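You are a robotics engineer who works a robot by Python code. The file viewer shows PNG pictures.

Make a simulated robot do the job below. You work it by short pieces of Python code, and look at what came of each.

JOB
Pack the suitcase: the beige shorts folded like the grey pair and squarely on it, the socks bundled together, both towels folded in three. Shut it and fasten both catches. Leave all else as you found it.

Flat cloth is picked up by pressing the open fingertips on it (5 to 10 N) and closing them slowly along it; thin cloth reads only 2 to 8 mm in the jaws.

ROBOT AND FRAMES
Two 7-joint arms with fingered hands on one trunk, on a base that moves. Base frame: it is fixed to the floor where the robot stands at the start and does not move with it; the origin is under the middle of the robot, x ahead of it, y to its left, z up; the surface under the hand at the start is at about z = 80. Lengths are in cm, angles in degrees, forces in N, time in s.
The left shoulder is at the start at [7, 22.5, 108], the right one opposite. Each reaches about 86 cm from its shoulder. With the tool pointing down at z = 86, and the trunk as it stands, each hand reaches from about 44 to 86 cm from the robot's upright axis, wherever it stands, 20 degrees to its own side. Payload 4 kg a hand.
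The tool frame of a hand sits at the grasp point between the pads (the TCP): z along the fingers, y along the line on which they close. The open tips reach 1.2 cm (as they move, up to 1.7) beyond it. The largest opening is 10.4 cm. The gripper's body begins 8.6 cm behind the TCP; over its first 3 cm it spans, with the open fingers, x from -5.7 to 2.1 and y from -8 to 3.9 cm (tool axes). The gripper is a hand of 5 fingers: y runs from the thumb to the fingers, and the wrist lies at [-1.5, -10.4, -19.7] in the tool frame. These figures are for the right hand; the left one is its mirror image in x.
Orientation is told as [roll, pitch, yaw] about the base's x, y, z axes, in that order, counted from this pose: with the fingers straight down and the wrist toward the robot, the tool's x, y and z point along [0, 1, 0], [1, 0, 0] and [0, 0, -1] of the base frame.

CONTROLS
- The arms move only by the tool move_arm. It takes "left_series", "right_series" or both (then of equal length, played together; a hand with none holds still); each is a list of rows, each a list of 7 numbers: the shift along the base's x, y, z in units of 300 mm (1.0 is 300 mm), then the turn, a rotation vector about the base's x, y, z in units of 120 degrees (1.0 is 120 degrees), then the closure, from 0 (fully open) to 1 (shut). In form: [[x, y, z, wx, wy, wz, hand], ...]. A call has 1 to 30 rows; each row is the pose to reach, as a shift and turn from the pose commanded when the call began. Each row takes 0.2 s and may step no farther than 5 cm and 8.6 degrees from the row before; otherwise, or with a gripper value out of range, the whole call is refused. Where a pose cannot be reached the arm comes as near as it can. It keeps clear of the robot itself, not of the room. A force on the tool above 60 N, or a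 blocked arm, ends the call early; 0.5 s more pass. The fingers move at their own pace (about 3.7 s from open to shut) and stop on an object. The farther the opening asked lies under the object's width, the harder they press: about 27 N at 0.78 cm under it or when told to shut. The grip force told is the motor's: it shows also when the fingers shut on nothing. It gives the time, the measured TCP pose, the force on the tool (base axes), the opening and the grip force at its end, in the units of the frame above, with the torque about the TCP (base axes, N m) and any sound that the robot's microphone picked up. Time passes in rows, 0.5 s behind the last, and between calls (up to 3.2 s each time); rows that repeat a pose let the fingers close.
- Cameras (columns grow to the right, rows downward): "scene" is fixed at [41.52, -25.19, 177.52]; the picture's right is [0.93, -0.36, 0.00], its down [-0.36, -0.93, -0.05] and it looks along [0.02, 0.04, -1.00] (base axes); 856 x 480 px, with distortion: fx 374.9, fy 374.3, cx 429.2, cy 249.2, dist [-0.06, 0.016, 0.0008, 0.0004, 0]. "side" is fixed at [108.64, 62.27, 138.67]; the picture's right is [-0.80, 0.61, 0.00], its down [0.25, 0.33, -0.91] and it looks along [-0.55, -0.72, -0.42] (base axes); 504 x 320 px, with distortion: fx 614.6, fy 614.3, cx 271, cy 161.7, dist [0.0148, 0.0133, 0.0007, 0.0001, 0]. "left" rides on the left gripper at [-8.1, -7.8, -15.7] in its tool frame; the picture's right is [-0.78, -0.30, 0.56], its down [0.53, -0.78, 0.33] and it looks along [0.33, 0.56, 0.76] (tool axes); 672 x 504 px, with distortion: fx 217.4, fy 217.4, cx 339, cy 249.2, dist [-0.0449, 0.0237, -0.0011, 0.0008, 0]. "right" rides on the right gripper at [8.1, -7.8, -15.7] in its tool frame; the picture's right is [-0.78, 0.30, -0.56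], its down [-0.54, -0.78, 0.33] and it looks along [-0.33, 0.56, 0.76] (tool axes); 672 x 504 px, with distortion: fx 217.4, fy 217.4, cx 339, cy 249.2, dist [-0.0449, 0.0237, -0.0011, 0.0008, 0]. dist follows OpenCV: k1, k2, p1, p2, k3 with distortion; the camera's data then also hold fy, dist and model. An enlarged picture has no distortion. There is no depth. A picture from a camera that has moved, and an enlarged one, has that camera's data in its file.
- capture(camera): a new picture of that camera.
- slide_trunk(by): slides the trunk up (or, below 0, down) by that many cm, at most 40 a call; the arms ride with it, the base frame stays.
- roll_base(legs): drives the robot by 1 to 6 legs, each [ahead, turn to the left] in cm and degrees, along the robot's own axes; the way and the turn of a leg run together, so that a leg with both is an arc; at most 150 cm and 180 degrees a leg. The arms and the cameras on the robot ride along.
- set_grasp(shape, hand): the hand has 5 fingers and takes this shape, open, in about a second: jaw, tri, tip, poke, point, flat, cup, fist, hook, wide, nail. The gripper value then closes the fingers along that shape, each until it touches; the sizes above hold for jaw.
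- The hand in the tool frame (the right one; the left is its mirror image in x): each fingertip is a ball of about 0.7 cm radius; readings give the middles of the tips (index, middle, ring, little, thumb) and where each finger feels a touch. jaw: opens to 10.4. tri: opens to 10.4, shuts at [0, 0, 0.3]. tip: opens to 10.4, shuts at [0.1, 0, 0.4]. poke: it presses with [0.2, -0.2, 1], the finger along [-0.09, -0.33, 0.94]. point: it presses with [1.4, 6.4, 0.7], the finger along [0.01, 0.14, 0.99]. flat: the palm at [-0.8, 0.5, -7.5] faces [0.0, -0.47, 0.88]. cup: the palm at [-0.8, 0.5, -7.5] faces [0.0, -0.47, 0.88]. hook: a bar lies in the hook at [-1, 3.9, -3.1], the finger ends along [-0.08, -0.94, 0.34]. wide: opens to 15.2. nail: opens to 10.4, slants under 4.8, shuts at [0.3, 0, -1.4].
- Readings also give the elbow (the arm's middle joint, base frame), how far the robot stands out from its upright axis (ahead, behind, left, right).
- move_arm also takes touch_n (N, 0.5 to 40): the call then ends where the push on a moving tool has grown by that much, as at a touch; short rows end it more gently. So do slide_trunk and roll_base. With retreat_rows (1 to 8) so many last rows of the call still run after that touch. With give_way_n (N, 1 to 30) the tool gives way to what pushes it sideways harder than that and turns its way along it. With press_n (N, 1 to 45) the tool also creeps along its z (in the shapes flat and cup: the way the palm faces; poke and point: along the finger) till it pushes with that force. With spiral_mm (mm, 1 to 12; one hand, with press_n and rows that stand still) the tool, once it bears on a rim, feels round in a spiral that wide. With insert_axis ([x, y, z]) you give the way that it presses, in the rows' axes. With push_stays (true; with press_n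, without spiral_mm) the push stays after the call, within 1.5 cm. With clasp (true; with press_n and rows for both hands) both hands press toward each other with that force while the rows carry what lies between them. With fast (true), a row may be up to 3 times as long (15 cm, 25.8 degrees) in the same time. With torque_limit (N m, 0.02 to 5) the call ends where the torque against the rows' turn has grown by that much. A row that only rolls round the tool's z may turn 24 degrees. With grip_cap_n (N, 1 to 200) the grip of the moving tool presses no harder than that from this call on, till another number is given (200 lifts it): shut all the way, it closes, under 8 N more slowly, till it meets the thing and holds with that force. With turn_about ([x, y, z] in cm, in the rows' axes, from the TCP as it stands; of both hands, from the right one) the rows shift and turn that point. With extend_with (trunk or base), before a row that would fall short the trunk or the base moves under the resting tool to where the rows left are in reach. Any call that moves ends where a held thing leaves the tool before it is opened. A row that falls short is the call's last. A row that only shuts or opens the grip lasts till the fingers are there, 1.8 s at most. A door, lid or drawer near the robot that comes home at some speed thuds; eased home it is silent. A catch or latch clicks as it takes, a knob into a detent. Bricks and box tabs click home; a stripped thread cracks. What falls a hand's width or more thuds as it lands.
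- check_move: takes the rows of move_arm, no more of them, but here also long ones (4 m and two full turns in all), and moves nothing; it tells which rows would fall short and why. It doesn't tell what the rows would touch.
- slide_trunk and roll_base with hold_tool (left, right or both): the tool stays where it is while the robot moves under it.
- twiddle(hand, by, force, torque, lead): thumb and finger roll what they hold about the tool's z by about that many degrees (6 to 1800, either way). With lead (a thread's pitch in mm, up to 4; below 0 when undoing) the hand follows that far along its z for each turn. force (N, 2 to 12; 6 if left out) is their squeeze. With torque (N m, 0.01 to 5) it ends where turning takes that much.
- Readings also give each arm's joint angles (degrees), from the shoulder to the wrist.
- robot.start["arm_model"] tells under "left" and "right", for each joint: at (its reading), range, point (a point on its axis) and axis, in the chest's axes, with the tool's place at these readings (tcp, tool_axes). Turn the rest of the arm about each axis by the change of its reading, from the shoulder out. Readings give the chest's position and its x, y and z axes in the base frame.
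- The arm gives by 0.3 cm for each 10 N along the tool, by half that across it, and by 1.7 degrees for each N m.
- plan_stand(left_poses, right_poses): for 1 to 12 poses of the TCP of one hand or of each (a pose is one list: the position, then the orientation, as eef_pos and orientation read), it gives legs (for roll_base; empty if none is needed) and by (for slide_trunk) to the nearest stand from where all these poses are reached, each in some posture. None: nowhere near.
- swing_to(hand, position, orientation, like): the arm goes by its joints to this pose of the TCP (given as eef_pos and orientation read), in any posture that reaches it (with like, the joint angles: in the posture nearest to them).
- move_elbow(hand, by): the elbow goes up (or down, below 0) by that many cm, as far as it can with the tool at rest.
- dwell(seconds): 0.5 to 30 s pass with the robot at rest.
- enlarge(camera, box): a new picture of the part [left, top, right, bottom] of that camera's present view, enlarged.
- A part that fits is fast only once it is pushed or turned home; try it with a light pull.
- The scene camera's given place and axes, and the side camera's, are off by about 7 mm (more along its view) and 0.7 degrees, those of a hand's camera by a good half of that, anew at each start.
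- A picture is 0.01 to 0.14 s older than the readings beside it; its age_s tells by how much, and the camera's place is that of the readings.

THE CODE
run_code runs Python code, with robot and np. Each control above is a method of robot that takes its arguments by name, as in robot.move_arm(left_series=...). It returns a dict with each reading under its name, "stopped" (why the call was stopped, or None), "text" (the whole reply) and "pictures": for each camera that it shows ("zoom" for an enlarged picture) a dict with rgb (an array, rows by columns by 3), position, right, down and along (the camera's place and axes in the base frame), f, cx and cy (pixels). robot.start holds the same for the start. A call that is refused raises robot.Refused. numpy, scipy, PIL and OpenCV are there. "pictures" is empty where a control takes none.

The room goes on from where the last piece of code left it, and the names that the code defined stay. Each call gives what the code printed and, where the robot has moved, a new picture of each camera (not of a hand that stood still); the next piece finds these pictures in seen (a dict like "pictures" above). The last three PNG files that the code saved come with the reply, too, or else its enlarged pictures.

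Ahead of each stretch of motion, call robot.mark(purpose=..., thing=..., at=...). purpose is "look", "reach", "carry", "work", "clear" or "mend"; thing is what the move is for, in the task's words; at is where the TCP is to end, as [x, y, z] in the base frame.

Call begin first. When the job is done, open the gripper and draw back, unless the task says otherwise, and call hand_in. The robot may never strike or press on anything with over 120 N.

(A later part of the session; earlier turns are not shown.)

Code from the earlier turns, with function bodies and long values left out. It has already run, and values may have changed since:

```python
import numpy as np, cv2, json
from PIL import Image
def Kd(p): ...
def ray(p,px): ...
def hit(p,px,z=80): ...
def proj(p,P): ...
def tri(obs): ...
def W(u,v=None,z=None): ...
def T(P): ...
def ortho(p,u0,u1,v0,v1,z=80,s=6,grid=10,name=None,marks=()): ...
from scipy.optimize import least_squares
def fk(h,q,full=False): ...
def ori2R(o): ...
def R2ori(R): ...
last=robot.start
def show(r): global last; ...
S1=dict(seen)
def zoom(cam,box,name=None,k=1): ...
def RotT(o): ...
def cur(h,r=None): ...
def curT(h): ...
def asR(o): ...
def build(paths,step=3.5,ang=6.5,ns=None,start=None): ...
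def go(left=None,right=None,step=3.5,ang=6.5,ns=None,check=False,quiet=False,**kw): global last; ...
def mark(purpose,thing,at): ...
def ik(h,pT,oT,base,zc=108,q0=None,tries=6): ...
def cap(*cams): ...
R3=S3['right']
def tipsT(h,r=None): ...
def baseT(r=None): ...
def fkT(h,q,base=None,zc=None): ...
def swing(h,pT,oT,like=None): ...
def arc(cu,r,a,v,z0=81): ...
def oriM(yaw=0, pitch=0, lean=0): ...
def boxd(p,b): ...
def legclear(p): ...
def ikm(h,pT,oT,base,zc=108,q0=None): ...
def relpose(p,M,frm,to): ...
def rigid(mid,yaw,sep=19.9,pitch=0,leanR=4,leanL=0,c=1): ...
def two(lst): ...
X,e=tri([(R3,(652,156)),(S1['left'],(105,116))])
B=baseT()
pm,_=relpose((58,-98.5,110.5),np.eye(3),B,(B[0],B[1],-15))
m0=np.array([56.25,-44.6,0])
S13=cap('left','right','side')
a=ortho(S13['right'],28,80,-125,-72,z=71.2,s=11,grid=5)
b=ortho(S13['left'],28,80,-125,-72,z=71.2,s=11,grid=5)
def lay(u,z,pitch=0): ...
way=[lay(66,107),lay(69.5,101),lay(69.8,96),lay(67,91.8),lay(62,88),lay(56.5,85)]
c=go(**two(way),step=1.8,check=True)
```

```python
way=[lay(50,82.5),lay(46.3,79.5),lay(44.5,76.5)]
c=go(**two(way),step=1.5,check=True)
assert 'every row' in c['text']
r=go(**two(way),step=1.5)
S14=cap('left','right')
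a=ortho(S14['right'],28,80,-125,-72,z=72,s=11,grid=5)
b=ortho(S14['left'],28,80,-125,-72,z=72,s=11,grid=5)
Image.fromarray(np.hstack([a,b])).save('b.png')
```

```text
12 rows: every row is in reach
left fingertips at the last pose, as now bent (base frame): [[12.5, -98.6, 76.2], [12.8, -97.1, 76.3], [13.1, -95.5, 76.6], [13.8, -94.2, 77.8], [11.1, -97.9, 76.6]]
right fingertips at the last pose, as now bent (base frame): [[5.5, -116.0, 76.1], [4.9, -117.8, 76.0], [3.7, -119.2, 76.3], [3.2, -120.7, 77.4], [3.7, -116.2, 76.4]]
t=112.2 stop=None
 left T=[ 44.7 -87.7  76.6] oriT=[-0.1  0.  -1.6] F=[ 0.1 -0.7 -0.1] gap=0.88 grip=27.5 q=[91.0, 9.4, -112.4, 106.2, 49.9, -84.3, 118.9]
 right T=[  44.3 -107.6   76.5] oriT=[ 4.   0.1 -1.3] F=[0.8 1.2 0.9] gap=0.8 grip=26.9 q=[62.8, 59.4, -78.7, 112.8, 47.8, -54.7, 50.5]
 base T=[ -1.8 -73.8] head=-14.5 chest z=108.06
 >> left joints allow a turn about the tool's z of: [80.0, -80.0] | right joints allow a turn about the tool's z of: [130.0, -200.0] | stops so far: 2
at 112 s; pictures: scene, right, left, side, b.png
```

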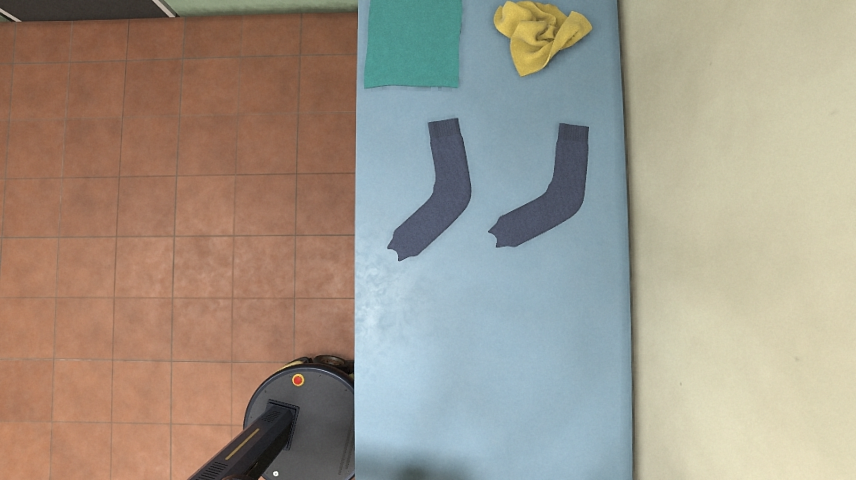

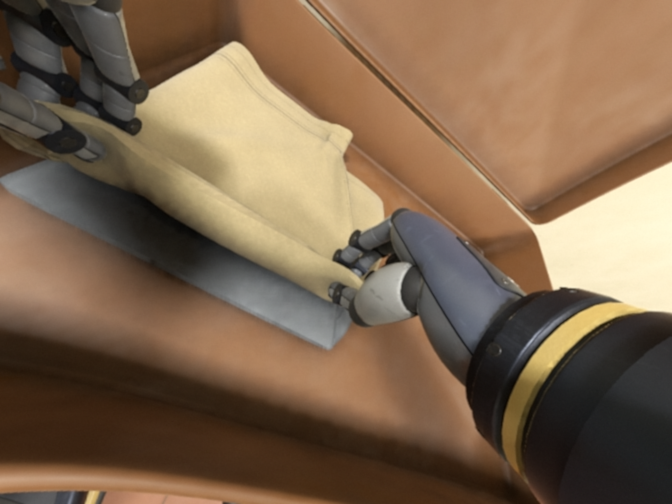

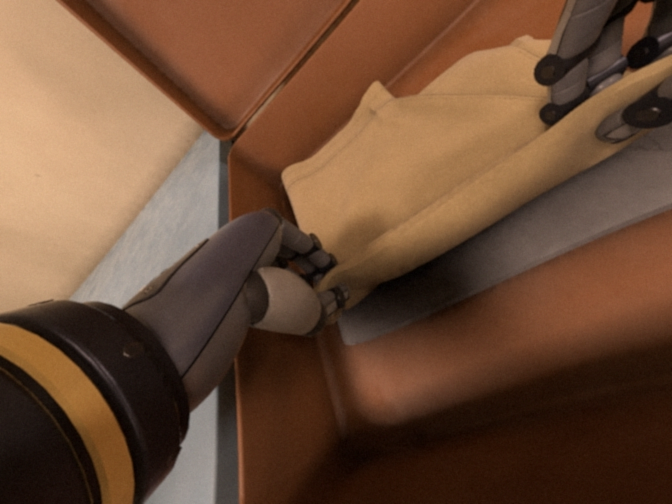

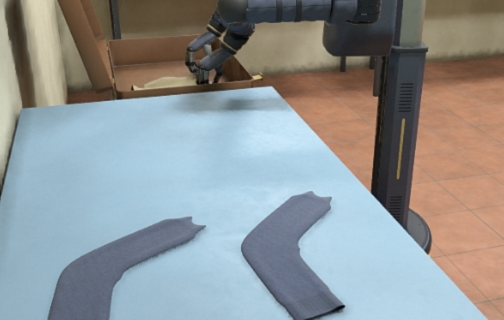

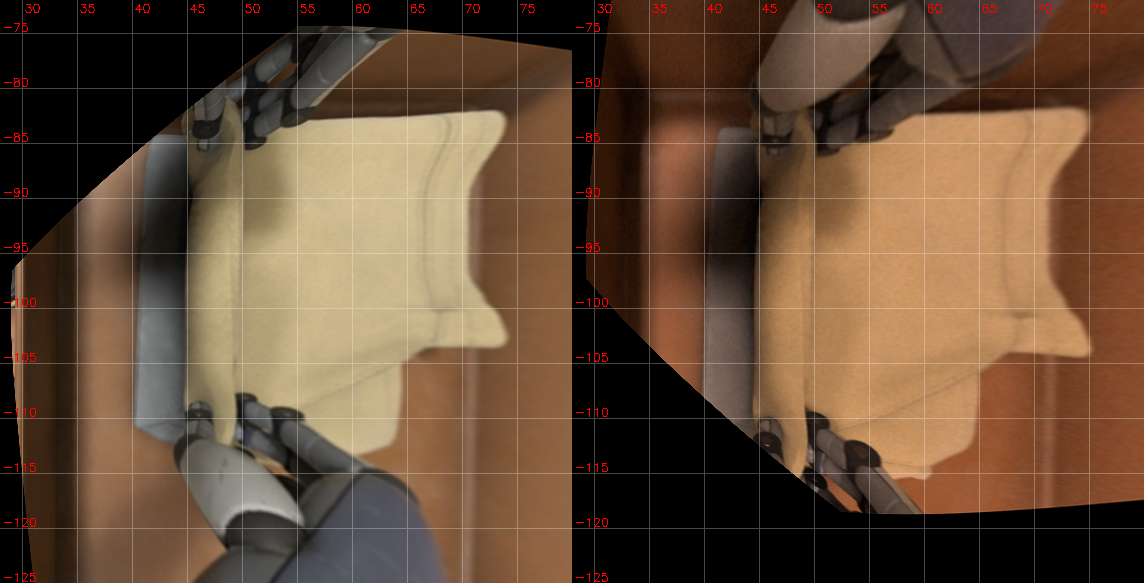

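```python
a,b=lay(42.8,74.6)
r=go(left=[a,(None,None,0.6),(None,None,0.6)],right=[b,(None,None,0.6),(None,None,0.6)],step=1.0,ns=[3,5,2])
za=zoom('right',[60,60,420,380],'a.png',1.4)
```

```text
t=115.3 stop=None
 left T=[ 43.  -87.7  74.6] oriT=[ 0.  -0.1 -1.1] F=[-0.8 -1.4 -0.2] gap=4.24 grip=0.1 q=[88.4, 7.9, -113.6, 106.8, 47.6, -85.8, 122.2]
 right T=[  42.5 -107.6   74.6] oriT=[ 4.  -0.5 -1.3] F=[-0.  -0.2 -0.3] gap=4.12 grip=0.1 q=[59.3, 61.4, -79.3, 115.2, 43.1, -52.4, 53.2]
 base T=[ -1.8 -73.8] head=-14.5 chest z=108.06
 >> left joints allow a turn about the tool's z of: [80.0, -80.0] | right joints allow a turn about the tool's z of: [130.0, -200.0] | stops so far: 2
at 115 s; pictures: scene, right, left, side, a.png
```

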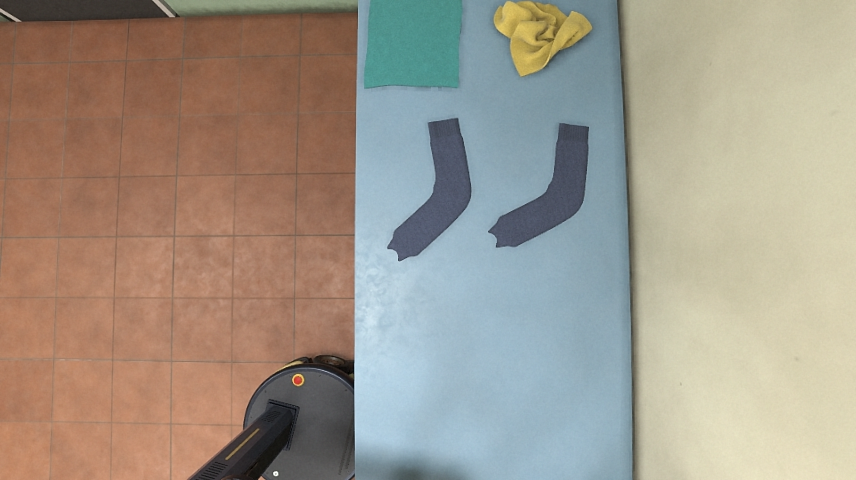

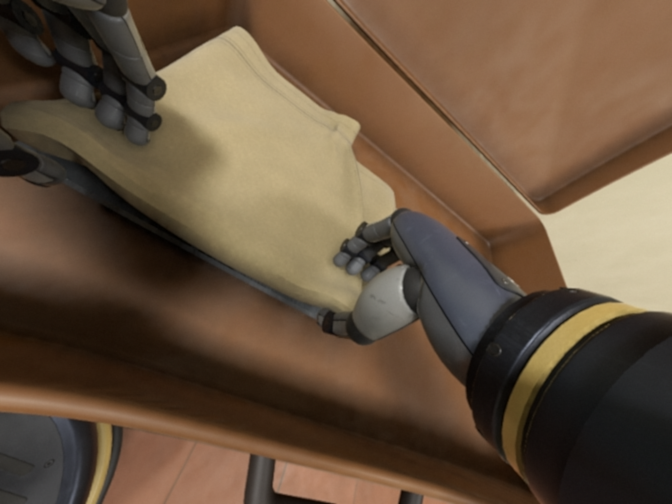

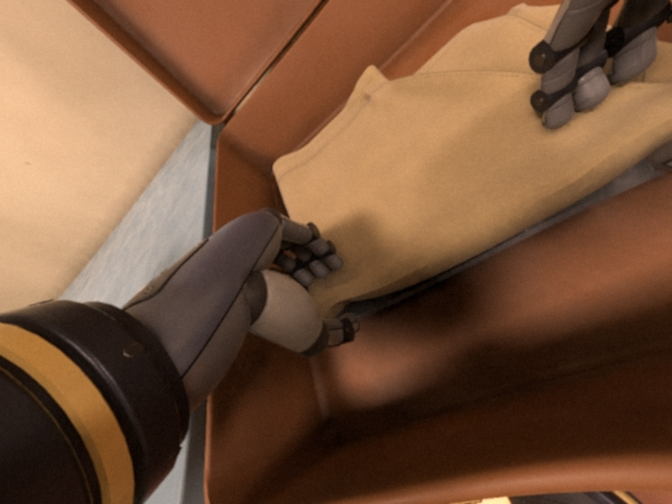

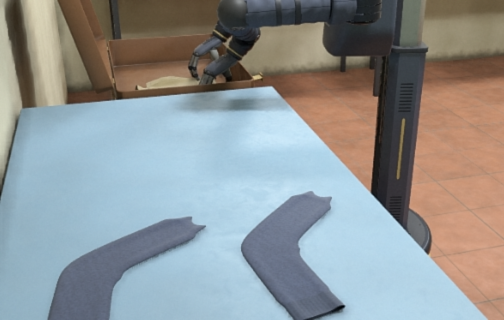

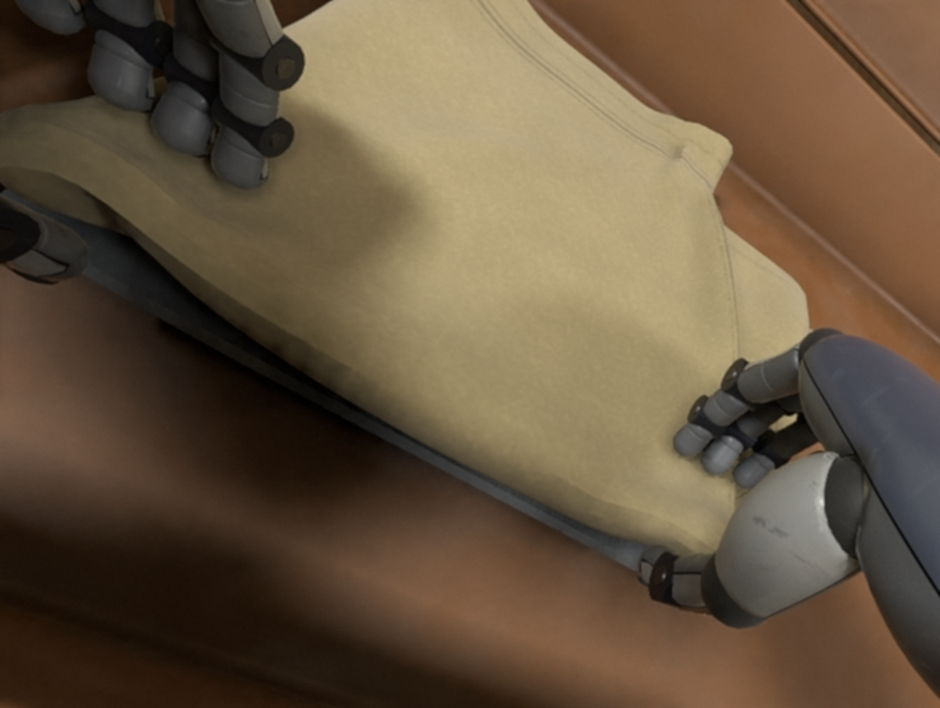

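```python
mark('clear','beige shorts',(52,-110,98))
r=go(left=[((43,-87.7,80),None,0.55),((52,-86,98),(0,0,0),0.45)],right=[((42.5,-107.6,80),None,0.55),((52,-112,98),(0,0,0),0.45)],step=2.7)
S15=cap('left','right')
grey=[(41.7,-83.6),(40.2,-111),(68.4,-84.2),(67.5,-103.2),(58.7,-114.5),(60.3,-112.8)]
a=ortho(S15['right'],28,80,-125,-72,z=72.5,s=11,grid=5,marks=grey)
b=ortho(S15['left'],28,80,-125,-72,z=72.5,s=11,grid=5,marks=grey)
Image.fromarray(np.hstack([a,b])).save('b.png')
za=zoom('right',[60,130,360,400],'a.png',1.4)
```

```text
t=117.9 stop=None
 left T=[ 52.  -85.9  98. ] oriT=[-0.1  0.  -0.2] F=[-0.3 -1.1  0. ] gap=5.6 grip=0.0 q=[109.2, 17.8, -95.9, 99.0, 71.2, -90.3, 94.8]
 right T=[  52. -112.   98.] oriT=[0.  0.2 0.2] F=[ 0.6  0.9 -0.6] gap=5.6 grip=0.0 q=[87.1, 50.1, -68.9, 94.6, 72.0, -76.6, 28.6]
 base T=[ -1.8 -73.8] head=-14.5 chest z=108.14
 >> left joints allow a turn about the tool's z of: [170.0, -100.0] | right joints allow a turn about the tool's z of: [140.0, -110.0] | stops so far: 2
at 118 s; pictures: scene, right, left, side, b.png, a.png
```

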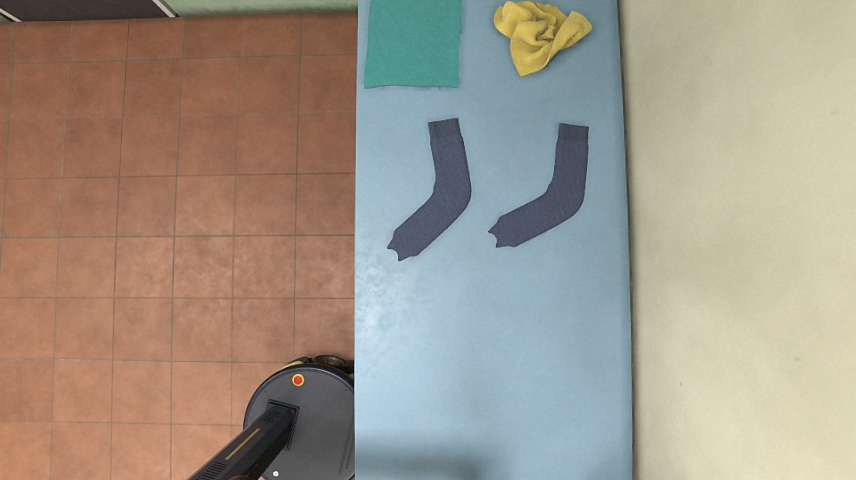

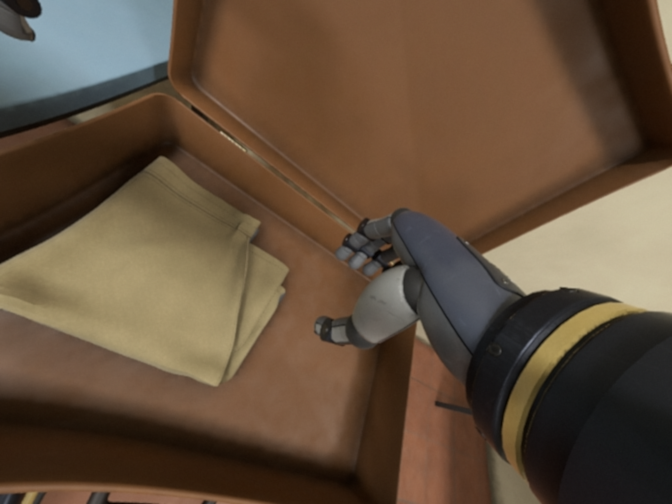

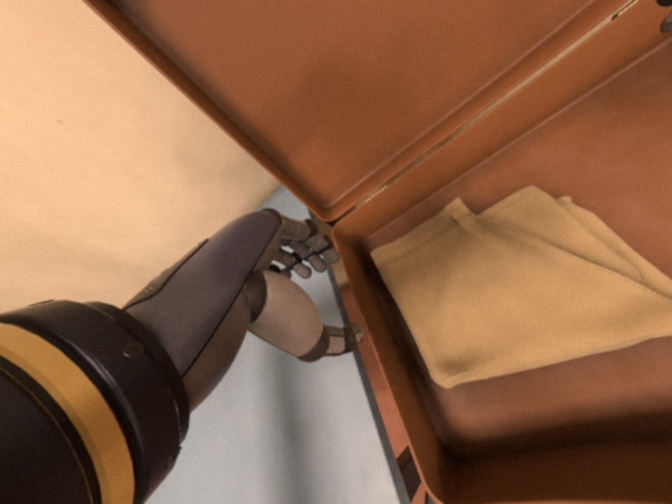

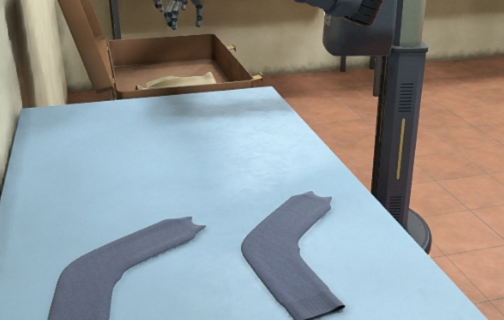

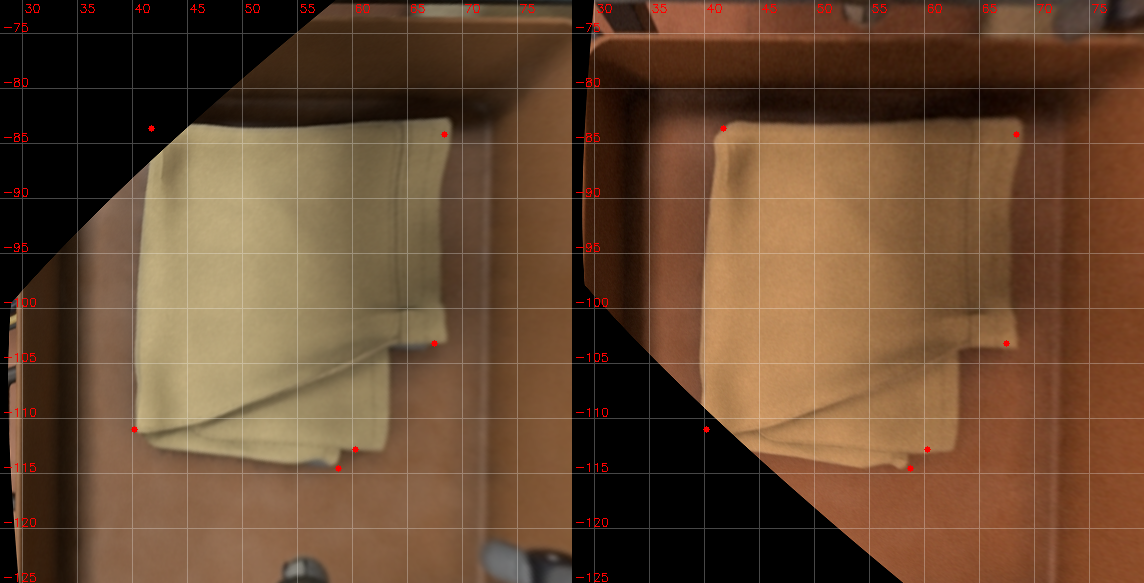

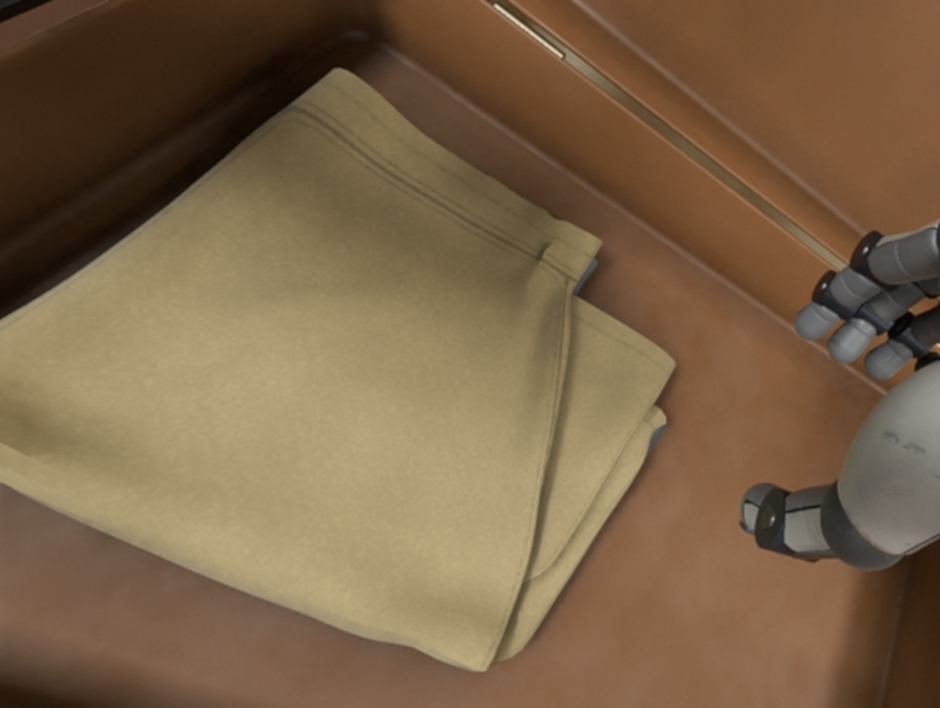

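```python
S=cap('scene')['scene']
def maskpts(p,u0,u1,v0,v1,z,fn,s=8):
    im=ortho(p,u0,u1,v0,v1,z=z,s=s,grid=0);m=fn(im.astype(float)).astype(np.uint8)
    m=cv2.morphologyEx(m,cv2.MORPH_OPEN,np.ones((3,3),np.uint8))
    cs,_=cv2.findContours(m,cv2.RETR_EXTERNAL,cv2.CHAIN_APPROX_NONE);c=max(cs,key=cv2.contourArea)[:,0,:]
    return np.c_[u0+c[:,0]/s,v1-c[:,1]/s]
dark=lambda im: im[...,1]<112
A=maskpts(S,32,61,-12,34,80.3,dark);Bk=maskpts(S,61,95,-12,34,80.3,dark)
from scipy.spatial import cKDTree
def icp(src,dst,th=0.):
    t=dst.mean(0)-src.mean(0);c=src.mean(0);tr=cKDTree(dst)
    def f(x):
        R=np.array([[np.cos(x[0]),-np.sin(x[0])],[np.sin(x[0]),np.cos(x[0])]]);return tr.query((src-c)@R.T+c+x[1:])[0]
    so=least_squares(f,[th,*t]);x=so.x
    R=np.array([[np.cos(x[0]),-np.sin(x[0])],[np.sin(x[0]),np.cos(x[0])]])
    return (lambda p:(np.array(p,float)-c)@R.T+c+x[1:]),np.degrees(x[0]),np.sqrt(np.mean(so.fun**2))
BtoA,angBA,e=icp(Bk[::3],A,0.2);print(angBA,e,BtoA([(86.7,25.5),(68.5,-0.3)]))
mark('reach','socks',(68,0,90))
B=baseT();d=np.array([8,4])-B[:2];hd=np.degrees(np.arctan2(d[1],d[0]))
r=show(robot.roll_base(legs=[[0,hd-B[2]],[float(np.linalg.norm(d)),0],[0,-hd]]))
```

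```text
15.92594945822162 0.07768540380133283 [[52.40554235 26.88522345]
 [41.9834955  -2.91848335]]
t=130.0 stop=None
 left T=[61.1  5.8 97.9] oriT=[-0.1  0.  14. ] F=[-0.6 -0.3  1. ] gap=5.6 grip=0.1 q=[109.0, 17.8, -95.8, 98.8, 71.0, -90.3, 94.7]
 right T=[ 67.4 -19.5  98. ] oriT=[ 0.   0.2 14.3] F=[0.9 0.  0.7] gap=5.64 grip=0.0 q=[87.0, 50.2, -68.8, 94.8, 71.9, -76.6, 28.7]
 base T=[5.9 4.3] head=-0.1 chest z=108.15
at 130 s; pictures: scene, right, left, side
```

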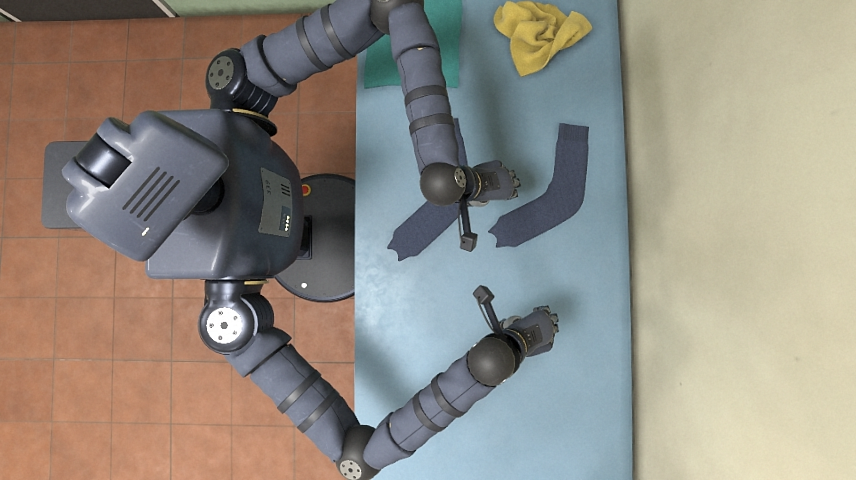

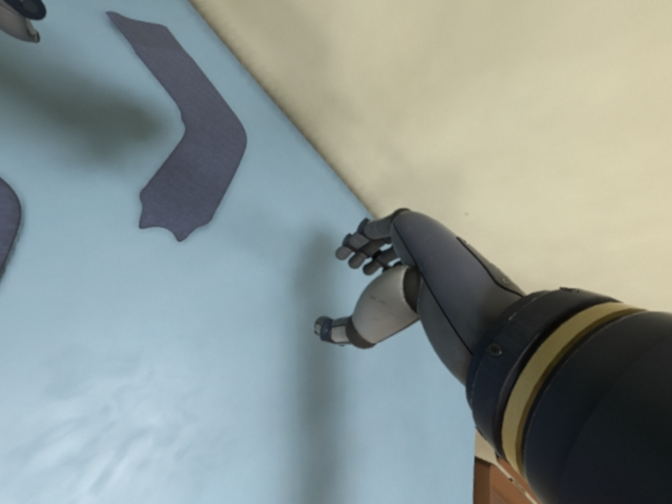

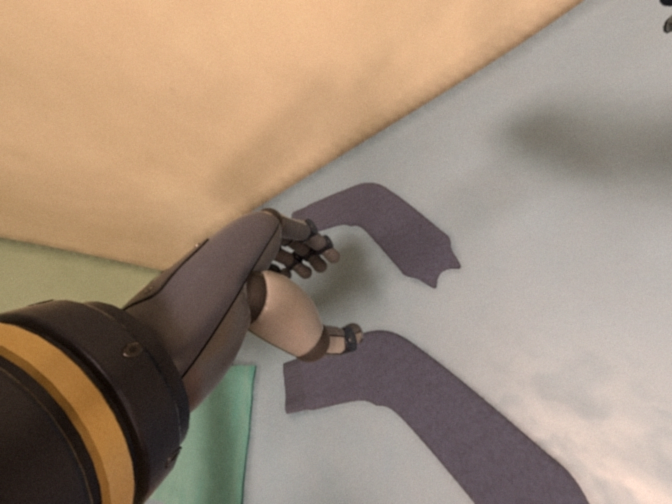

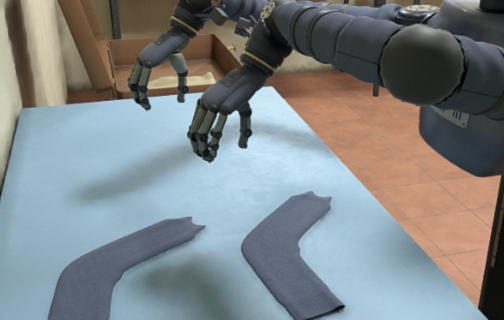

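```python
S16=cap()
def draw(im,pts,u0,v1,s,col=(255,0,0)):
    for m in pts: cv2.circle(im,(int(round((m[0]-u0)*s)),int(round((v1-m[1])*s))),0,col,-1)
    return im
ims=[]
for cam in ('left','right'):
    im=ortho(S16[cam],30,96,-14,36,z=80.3,s=10,grid=5);draw(im,np.vstack([A,Bk]),30,36,10);ims.append(im)
Image.fromarray(np.hstack(ims)).save('a.png')
for u in (85,86,87.2):
    print(u,ikm('left',(u,26,81.3),oriM(0,-1),baseT(),108,last['left_joint angles']))
```

```text
85 (36.8, array([ 85.,  19., -94.,  39.,  75., -47.,  27.]), array([ 45.,  36., 105.]))
86 (29.4, array([ 84.,  16., -92.,  31.,  77., -47.,  22.]), array([ 45.,  34., 105.]))
87.2 (15.4, array([ 83.,   9., -88.,  17.,  80., -46.,  12.]), array([ 46.,  30., 104.]))
at 130 s; pictures: a.png
```

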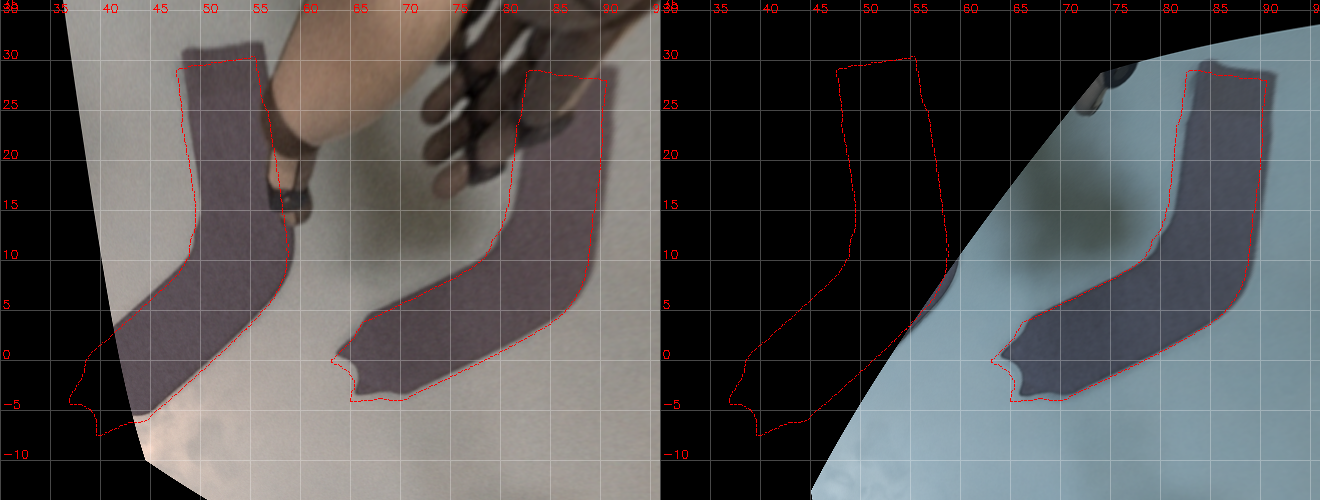

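```python
OFF=np.array([0.8,0.8])
def scn():
    p=dict(robot.capture(camera='scene')['pictures']['scene']);p['position']=p['position']+W(OFF[0],OFF[1],0);return p
pL=np.array([86.8,25.8]);pR=np.array([69.3,1.0])
mark('reach','socks',(*pR,81.3))
Lp=[((*pL,85),oriM(0,-1),0.64),((*pL,82.2),oriM(0,-1),0.64)];Rp=[((*pR,85),oriM(0,-1),0.64),((*pR,82.2),oriM(0,-1),0.64)]
c=go(left=Lp,right=Rp,step=3,ns=[0,2],check=True)
assert 'every row' in c['text']
r=go(left=Lp,right=Rp,step=3,ns=[0,2])
S17=cap('left','right')
a=ortho(S17['right'],60,80,-10,10,z=80.3,s=24,grid=2,marks=tipsT('right'))
b=ortho(S17['left'],77,97,15,35,z=80.3,s=24,grid=2,marks=tipsT('left'))
Image.fromarray(np.hstack([a,b])).save('a.png')
```

```text
14 rows: every row is in reach
left fingertips at the last pose, as now bent (base frame): [[93.5, -7.9, 81.9], [94.0, -6.3, 81.9], [94.7, -4.7, 82.3], [95.4, -3.4, 83.5], [86.9, -4.8, 81.9]]
right fingertips at the last pose, as now bent (base frame): [[68.9, -23.9, 81.8], [68.2, -25.5, 81.8], [67.7, -27.1, 82.2], [67.3, -28.6, 83.4], [61.9, -22.0, 81.8]]
t=133.5 stop=None
 left T=[86.8 25.8 82.2] oriT=[-0.1 -1.1  0.1] F=[-1.3 -1.4  0.4] gap=3.8 grip=0.1 q=[84.3, 12.8, -90.7, 25.2, 78.8, -47.2, 17.4]
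 right T=[69.3  1.  82.2] oriT=[-0.2 -1.1  0.1] F=[ 0.4 -0.6  0.8] gap=3.88 grip=0.1 q=[75.8, 19.9, -81.3, 86.3, 41.5, -77.2, 67.9]
 base T=[5.9 4.3] head=-0.1 chest z=108.14
 >> left joints allow a turn about the tool's z of: [10.0, -30.0] | right joints allow a turn about the tool's z of: [90.0, -120.0] | stops so far: 2
at 134 s; pictures: scene, right, left, side, a.png
```

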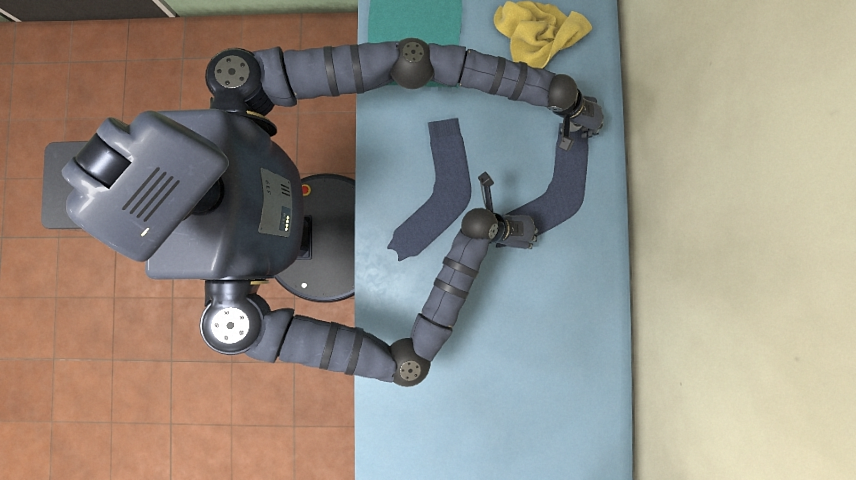

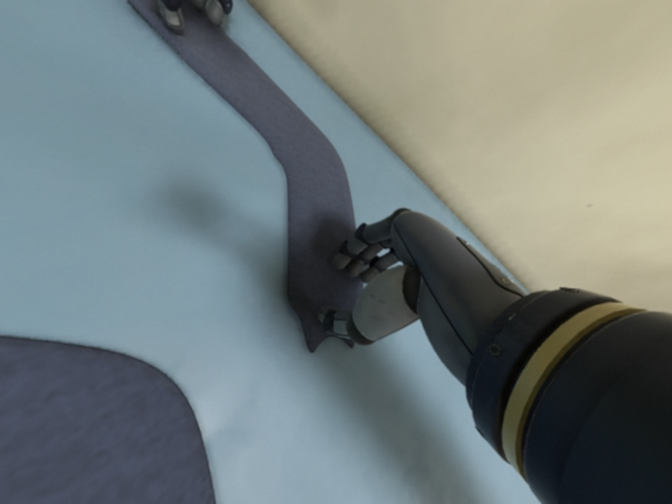

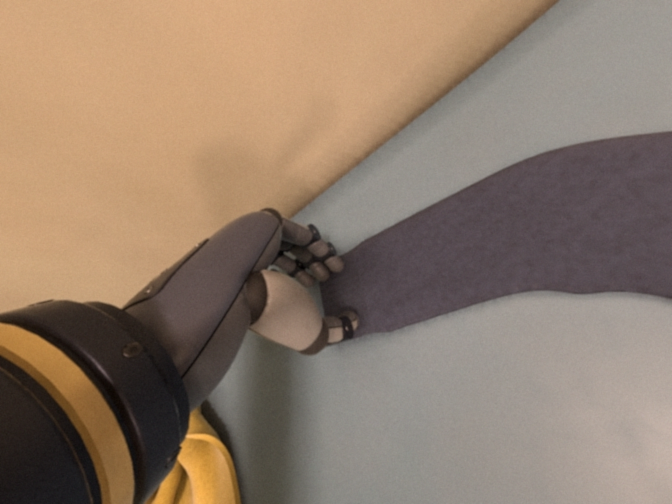

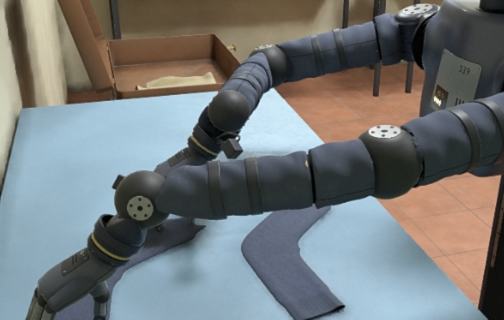

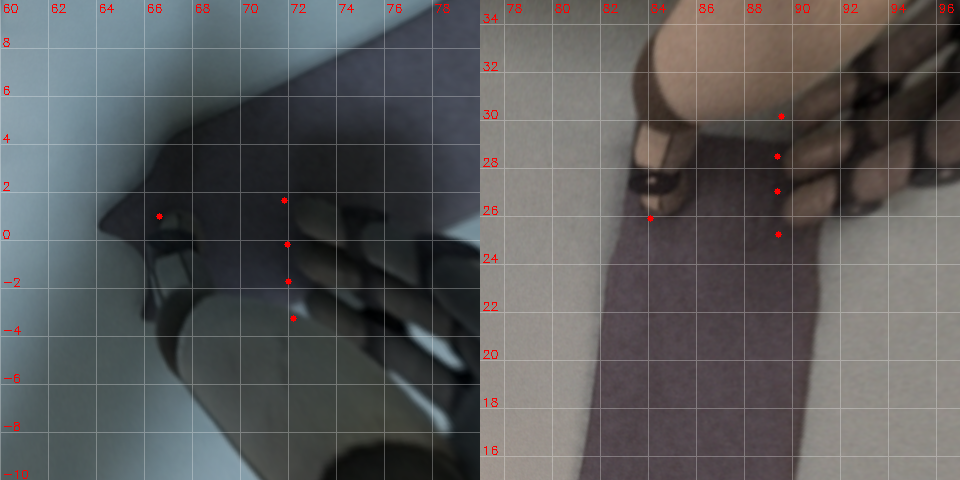

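```python
def pinch(hands=('left','right'),F=7,n0=7,n1=10):
    kw={h:[(None,None,None),(None,None,1.0),(None,None,1.0)] for h in hands}
    r=go(**kw,ns=[n0,n1,2],press_n=F)
    for h in hands: print(h,tipsT(h).round(1).tolist())
    return r
r=pinch()
za=zoom('right',[230,190,430,390],'a.png');zb=zoom('left',[250,190,450,390],'b.png')
```

```text
t=140.2 stop=None
 left T=[86.8 25.8 81.2] oriT=[-0.1 -1.5  0.1] F=[-0.4 -0.   7.9] gap=0.52 grip=27.1 q=[83.1, 11.8, -89.9, 23.1, 78.6, -45.8, 16.3]
 right T=[69.3  1.  81.2] oriT=[-0.1 -1.5 -0. ] F=[-0.   0.4  6.5] gap=0.24 grip=27.0 q=[74.6, 19.8, -81.6, 85.9, 40.0, -76.1, 68.3]
 base T=[5.9 4.3] head=-0.1 chest z=108.14
 >> left joints allow a turn about the tool's z of: [10.0, -20.0] | right joints allow a turn about the tool's z of: [90.0, -120.0] | stops so far: 2
left [[87.5, 25.1, 80.9], [87.7, 26.8, 81.1], [87.4, 28.5, 81.2], [87.7, 30.0, 82.4], [87.0, 25.8, 81.4]]
right [[69.8, 2.3, 81.0], [70.1, -0.0, 80.9], [69.8, -1.7, 81.3], [70.0, -3.1, 82.4], [69.1, 1.1, 81.2]]
at 141 s; pictures: scene, right, left, side, a.png, b.png
```

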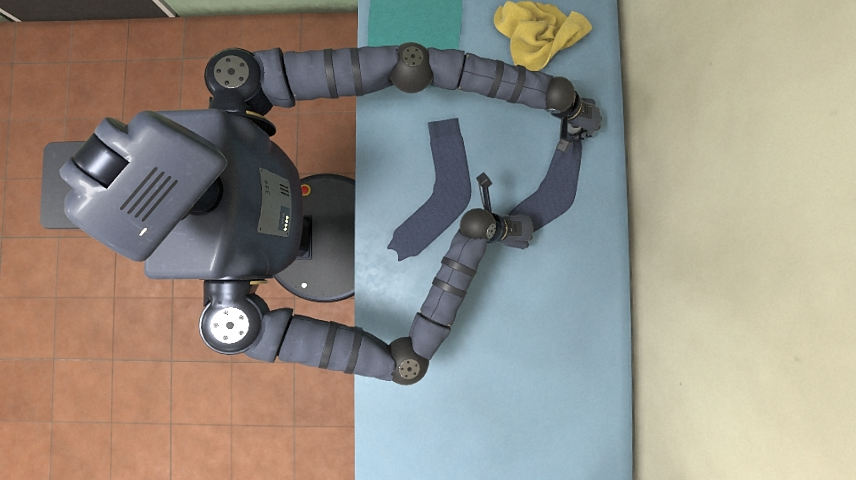

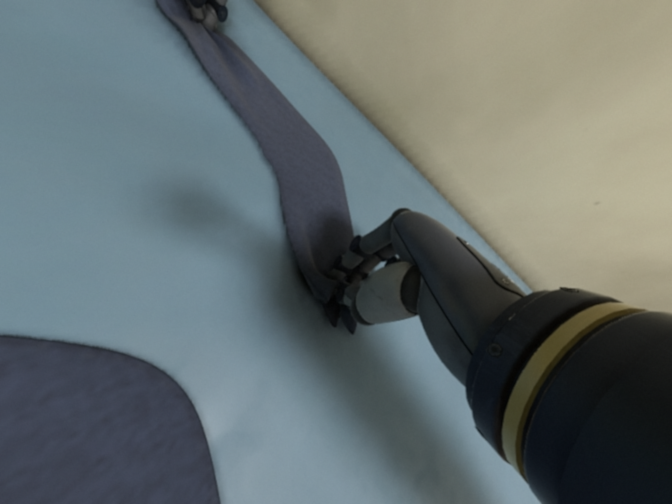

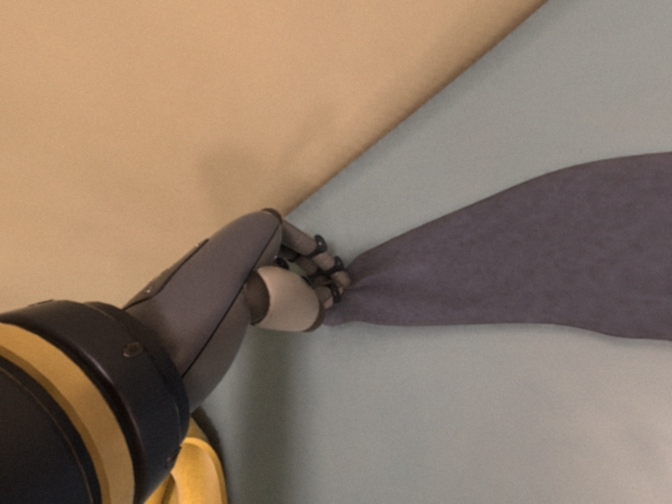

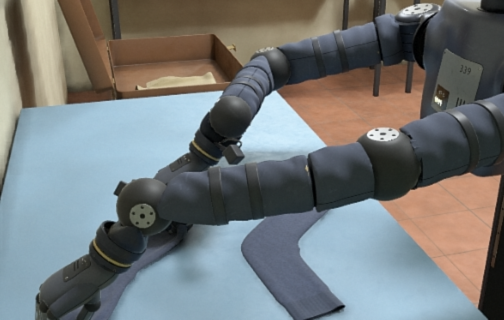

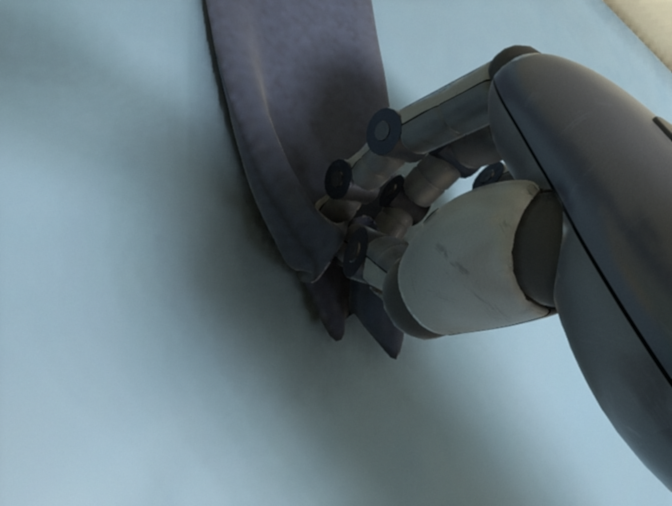

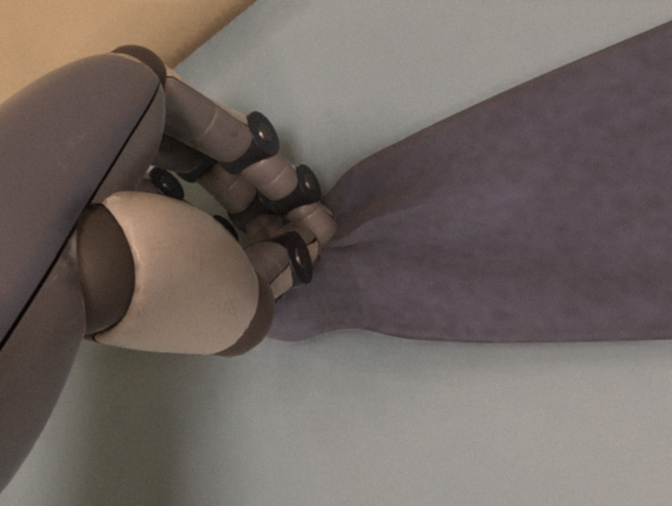

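```python
tL=BtoA(pL-OFF)+OFF;tR=BtoA(pR-OFF)+OFF;print(tL,tR)
nrm=np.array([(tL-tR)[1],-(tL-tR)[0]]);nrm/=np.linalg.norm(nrm)
mark('carry','socks',(*tR,82))
hL=tL+7*nrm+[13,0];hR=tR+7*nrm+[13,0]
Lp=[((*(pL+[-1.5,0]),87),oriM(1),1),((*(pL*.6+hL*.4),92.5),oriM(6),1),((*hL,93),oriM(angBA),1)]
Rp=[((*(pR+[-1.5,0]),87),oriM(1),1),((*(pR*.6+hR*.4),92.5),oriM(6),1),((*hR,93),oriM(angBA),1)]
c=go(left=Lp,right=Rp,step=2.2,check=True)
assert 'every row' in c['text']
r=go(left=Lp,right=Rp,step=2.2)
r=show(robot.roll_base(legs=[[-13,0]]))
```

```text
[52.66960774 27.01233855] [42.64629811 -1.63767478]
11 rows: every row is in reach
left fingertips at the last pose, as now bent (base frame): [[77.0, -2.8, 92.2], [77.3, -1.1, 92.3], [77.1, 0.6, 92.5], [77.4, 2.1, 93.7], [76.7, -2.1, 92.7]]
right fingertips at the last pose, as now bent (base frame): [[57.7, -25.2, 92.2], [57.9, -26.8, 92.1], [57.0, -28.2, 92.4], [57.2, -29.7, 93.7], [56.8, -26.0, 92.5]]
t=141.9 stop=stopped in row 3 (left hand): the held thing left the tool; the commanded pose is now the measured one
 left T=[85.6 25.8 85.5] oriT=[-0.1  0.2  1. ] F=[-0.4 -1.2  1.2] gap=0.0 grip=3.3 q=[87.5, 17.3, -90.4, 34.7, 75.8, -52.9, 23.6]
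 right T=[68.1  1.  85.6] oriT=[0.1 0.3 0.7] F=[-0.4 -0.6 -0.1] gap=0.12 grip=27.0 q=[77.9, 20.8, -78.2, 89.5, 45.1, -81.8, 66.2]
 base T=[5.9 4.3] head=-0.1 chest z=108.14
 >> left joints allow a turn about the tool's z of: [20.0, -30.0] | right joints allow a turn about the tool's z of: [100.0, -120.0] | stops so far: 2 | stopped in row 3 (left hand): the held thing left the tool; the commanded pose is now the measured one
t=143.4 stop=None
 left T=[72.7 25.9 85.5] oriT=[-0.1  0.3  1. ] F=[-0.5 -1.8  0.2] gap=0.0 grip=2.9 q=[87.5, 17.3, -90.3, 34.7, 75.8, -52.9, 23.5]
 right T=[55.2  1.1 85.6] oriT=[0.1 0.4 0.7] F=[ 1.5 -1.1  0.4] gap=0.12 grip=26.8 q=[77.9, 20.8, -78.2, 89.4, 45.1, -81.8, 66.2]
 base T=[-7.1  4.5] head=0.1 chest z=108.14
at 143 s; pictures: scene, right, left, side
```

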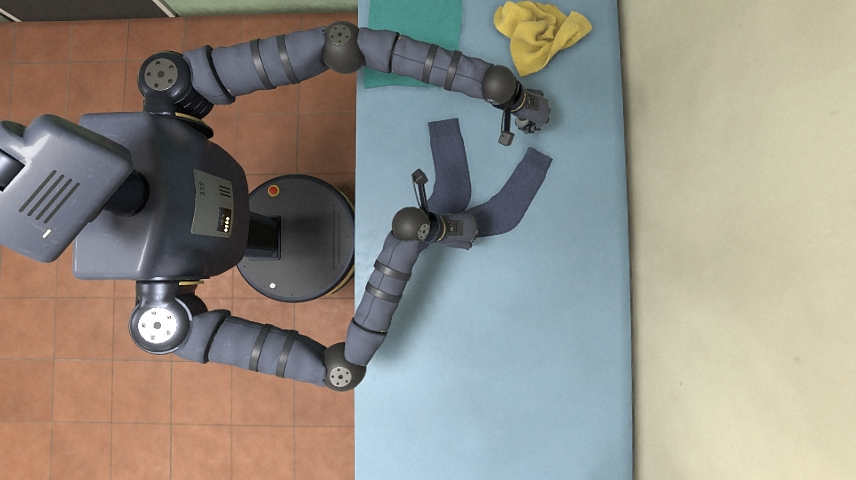

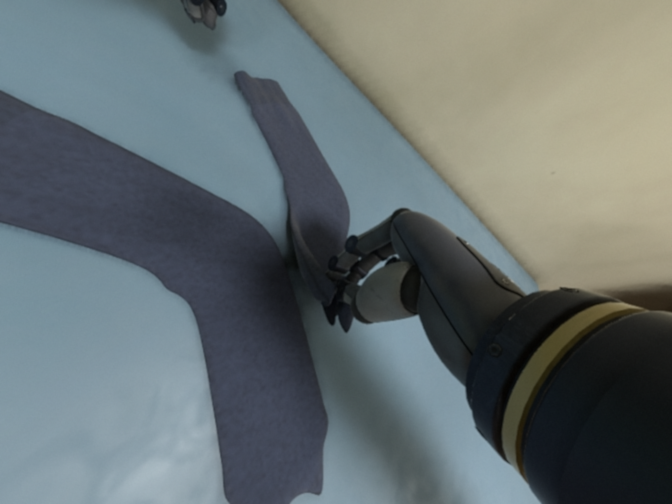

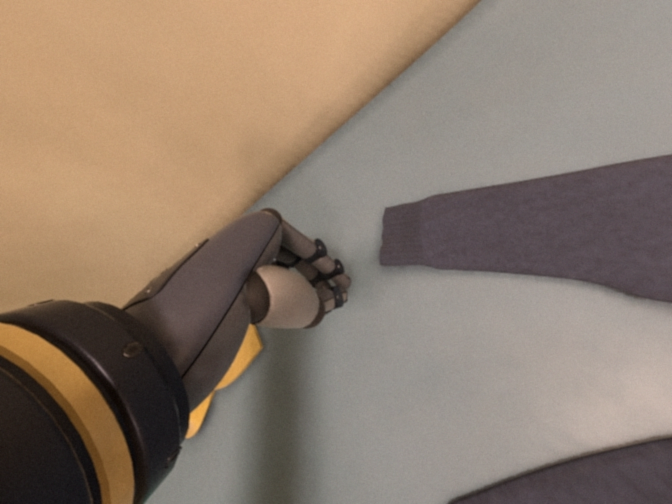

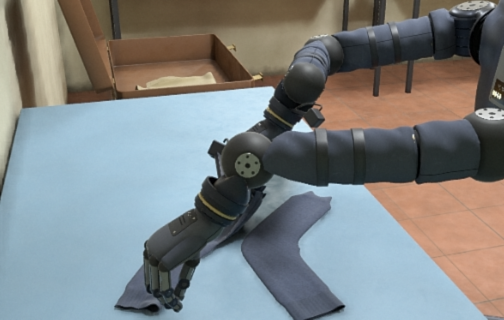

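```python
def ok(r):
    assert r['stopped'] is None, r['stopped']
    return r
S18=cap('left','right');s=scn()
a=ortho(s,35,90,-10,35,z=80.3,s=12,grid=5)
b=ortho(S18['left'],35,90,-10,35,z=80.3,s=12,grid=5)
Image.fromarray(np.hstack([a,b])).save('a.png')
za=zoom('right',[250,190,410,350],'b.png');zb=zoom('left',[280,170,460,330],'c.png')
```

```text
at 144 s; pictures: a.png, b.png, c.png
```

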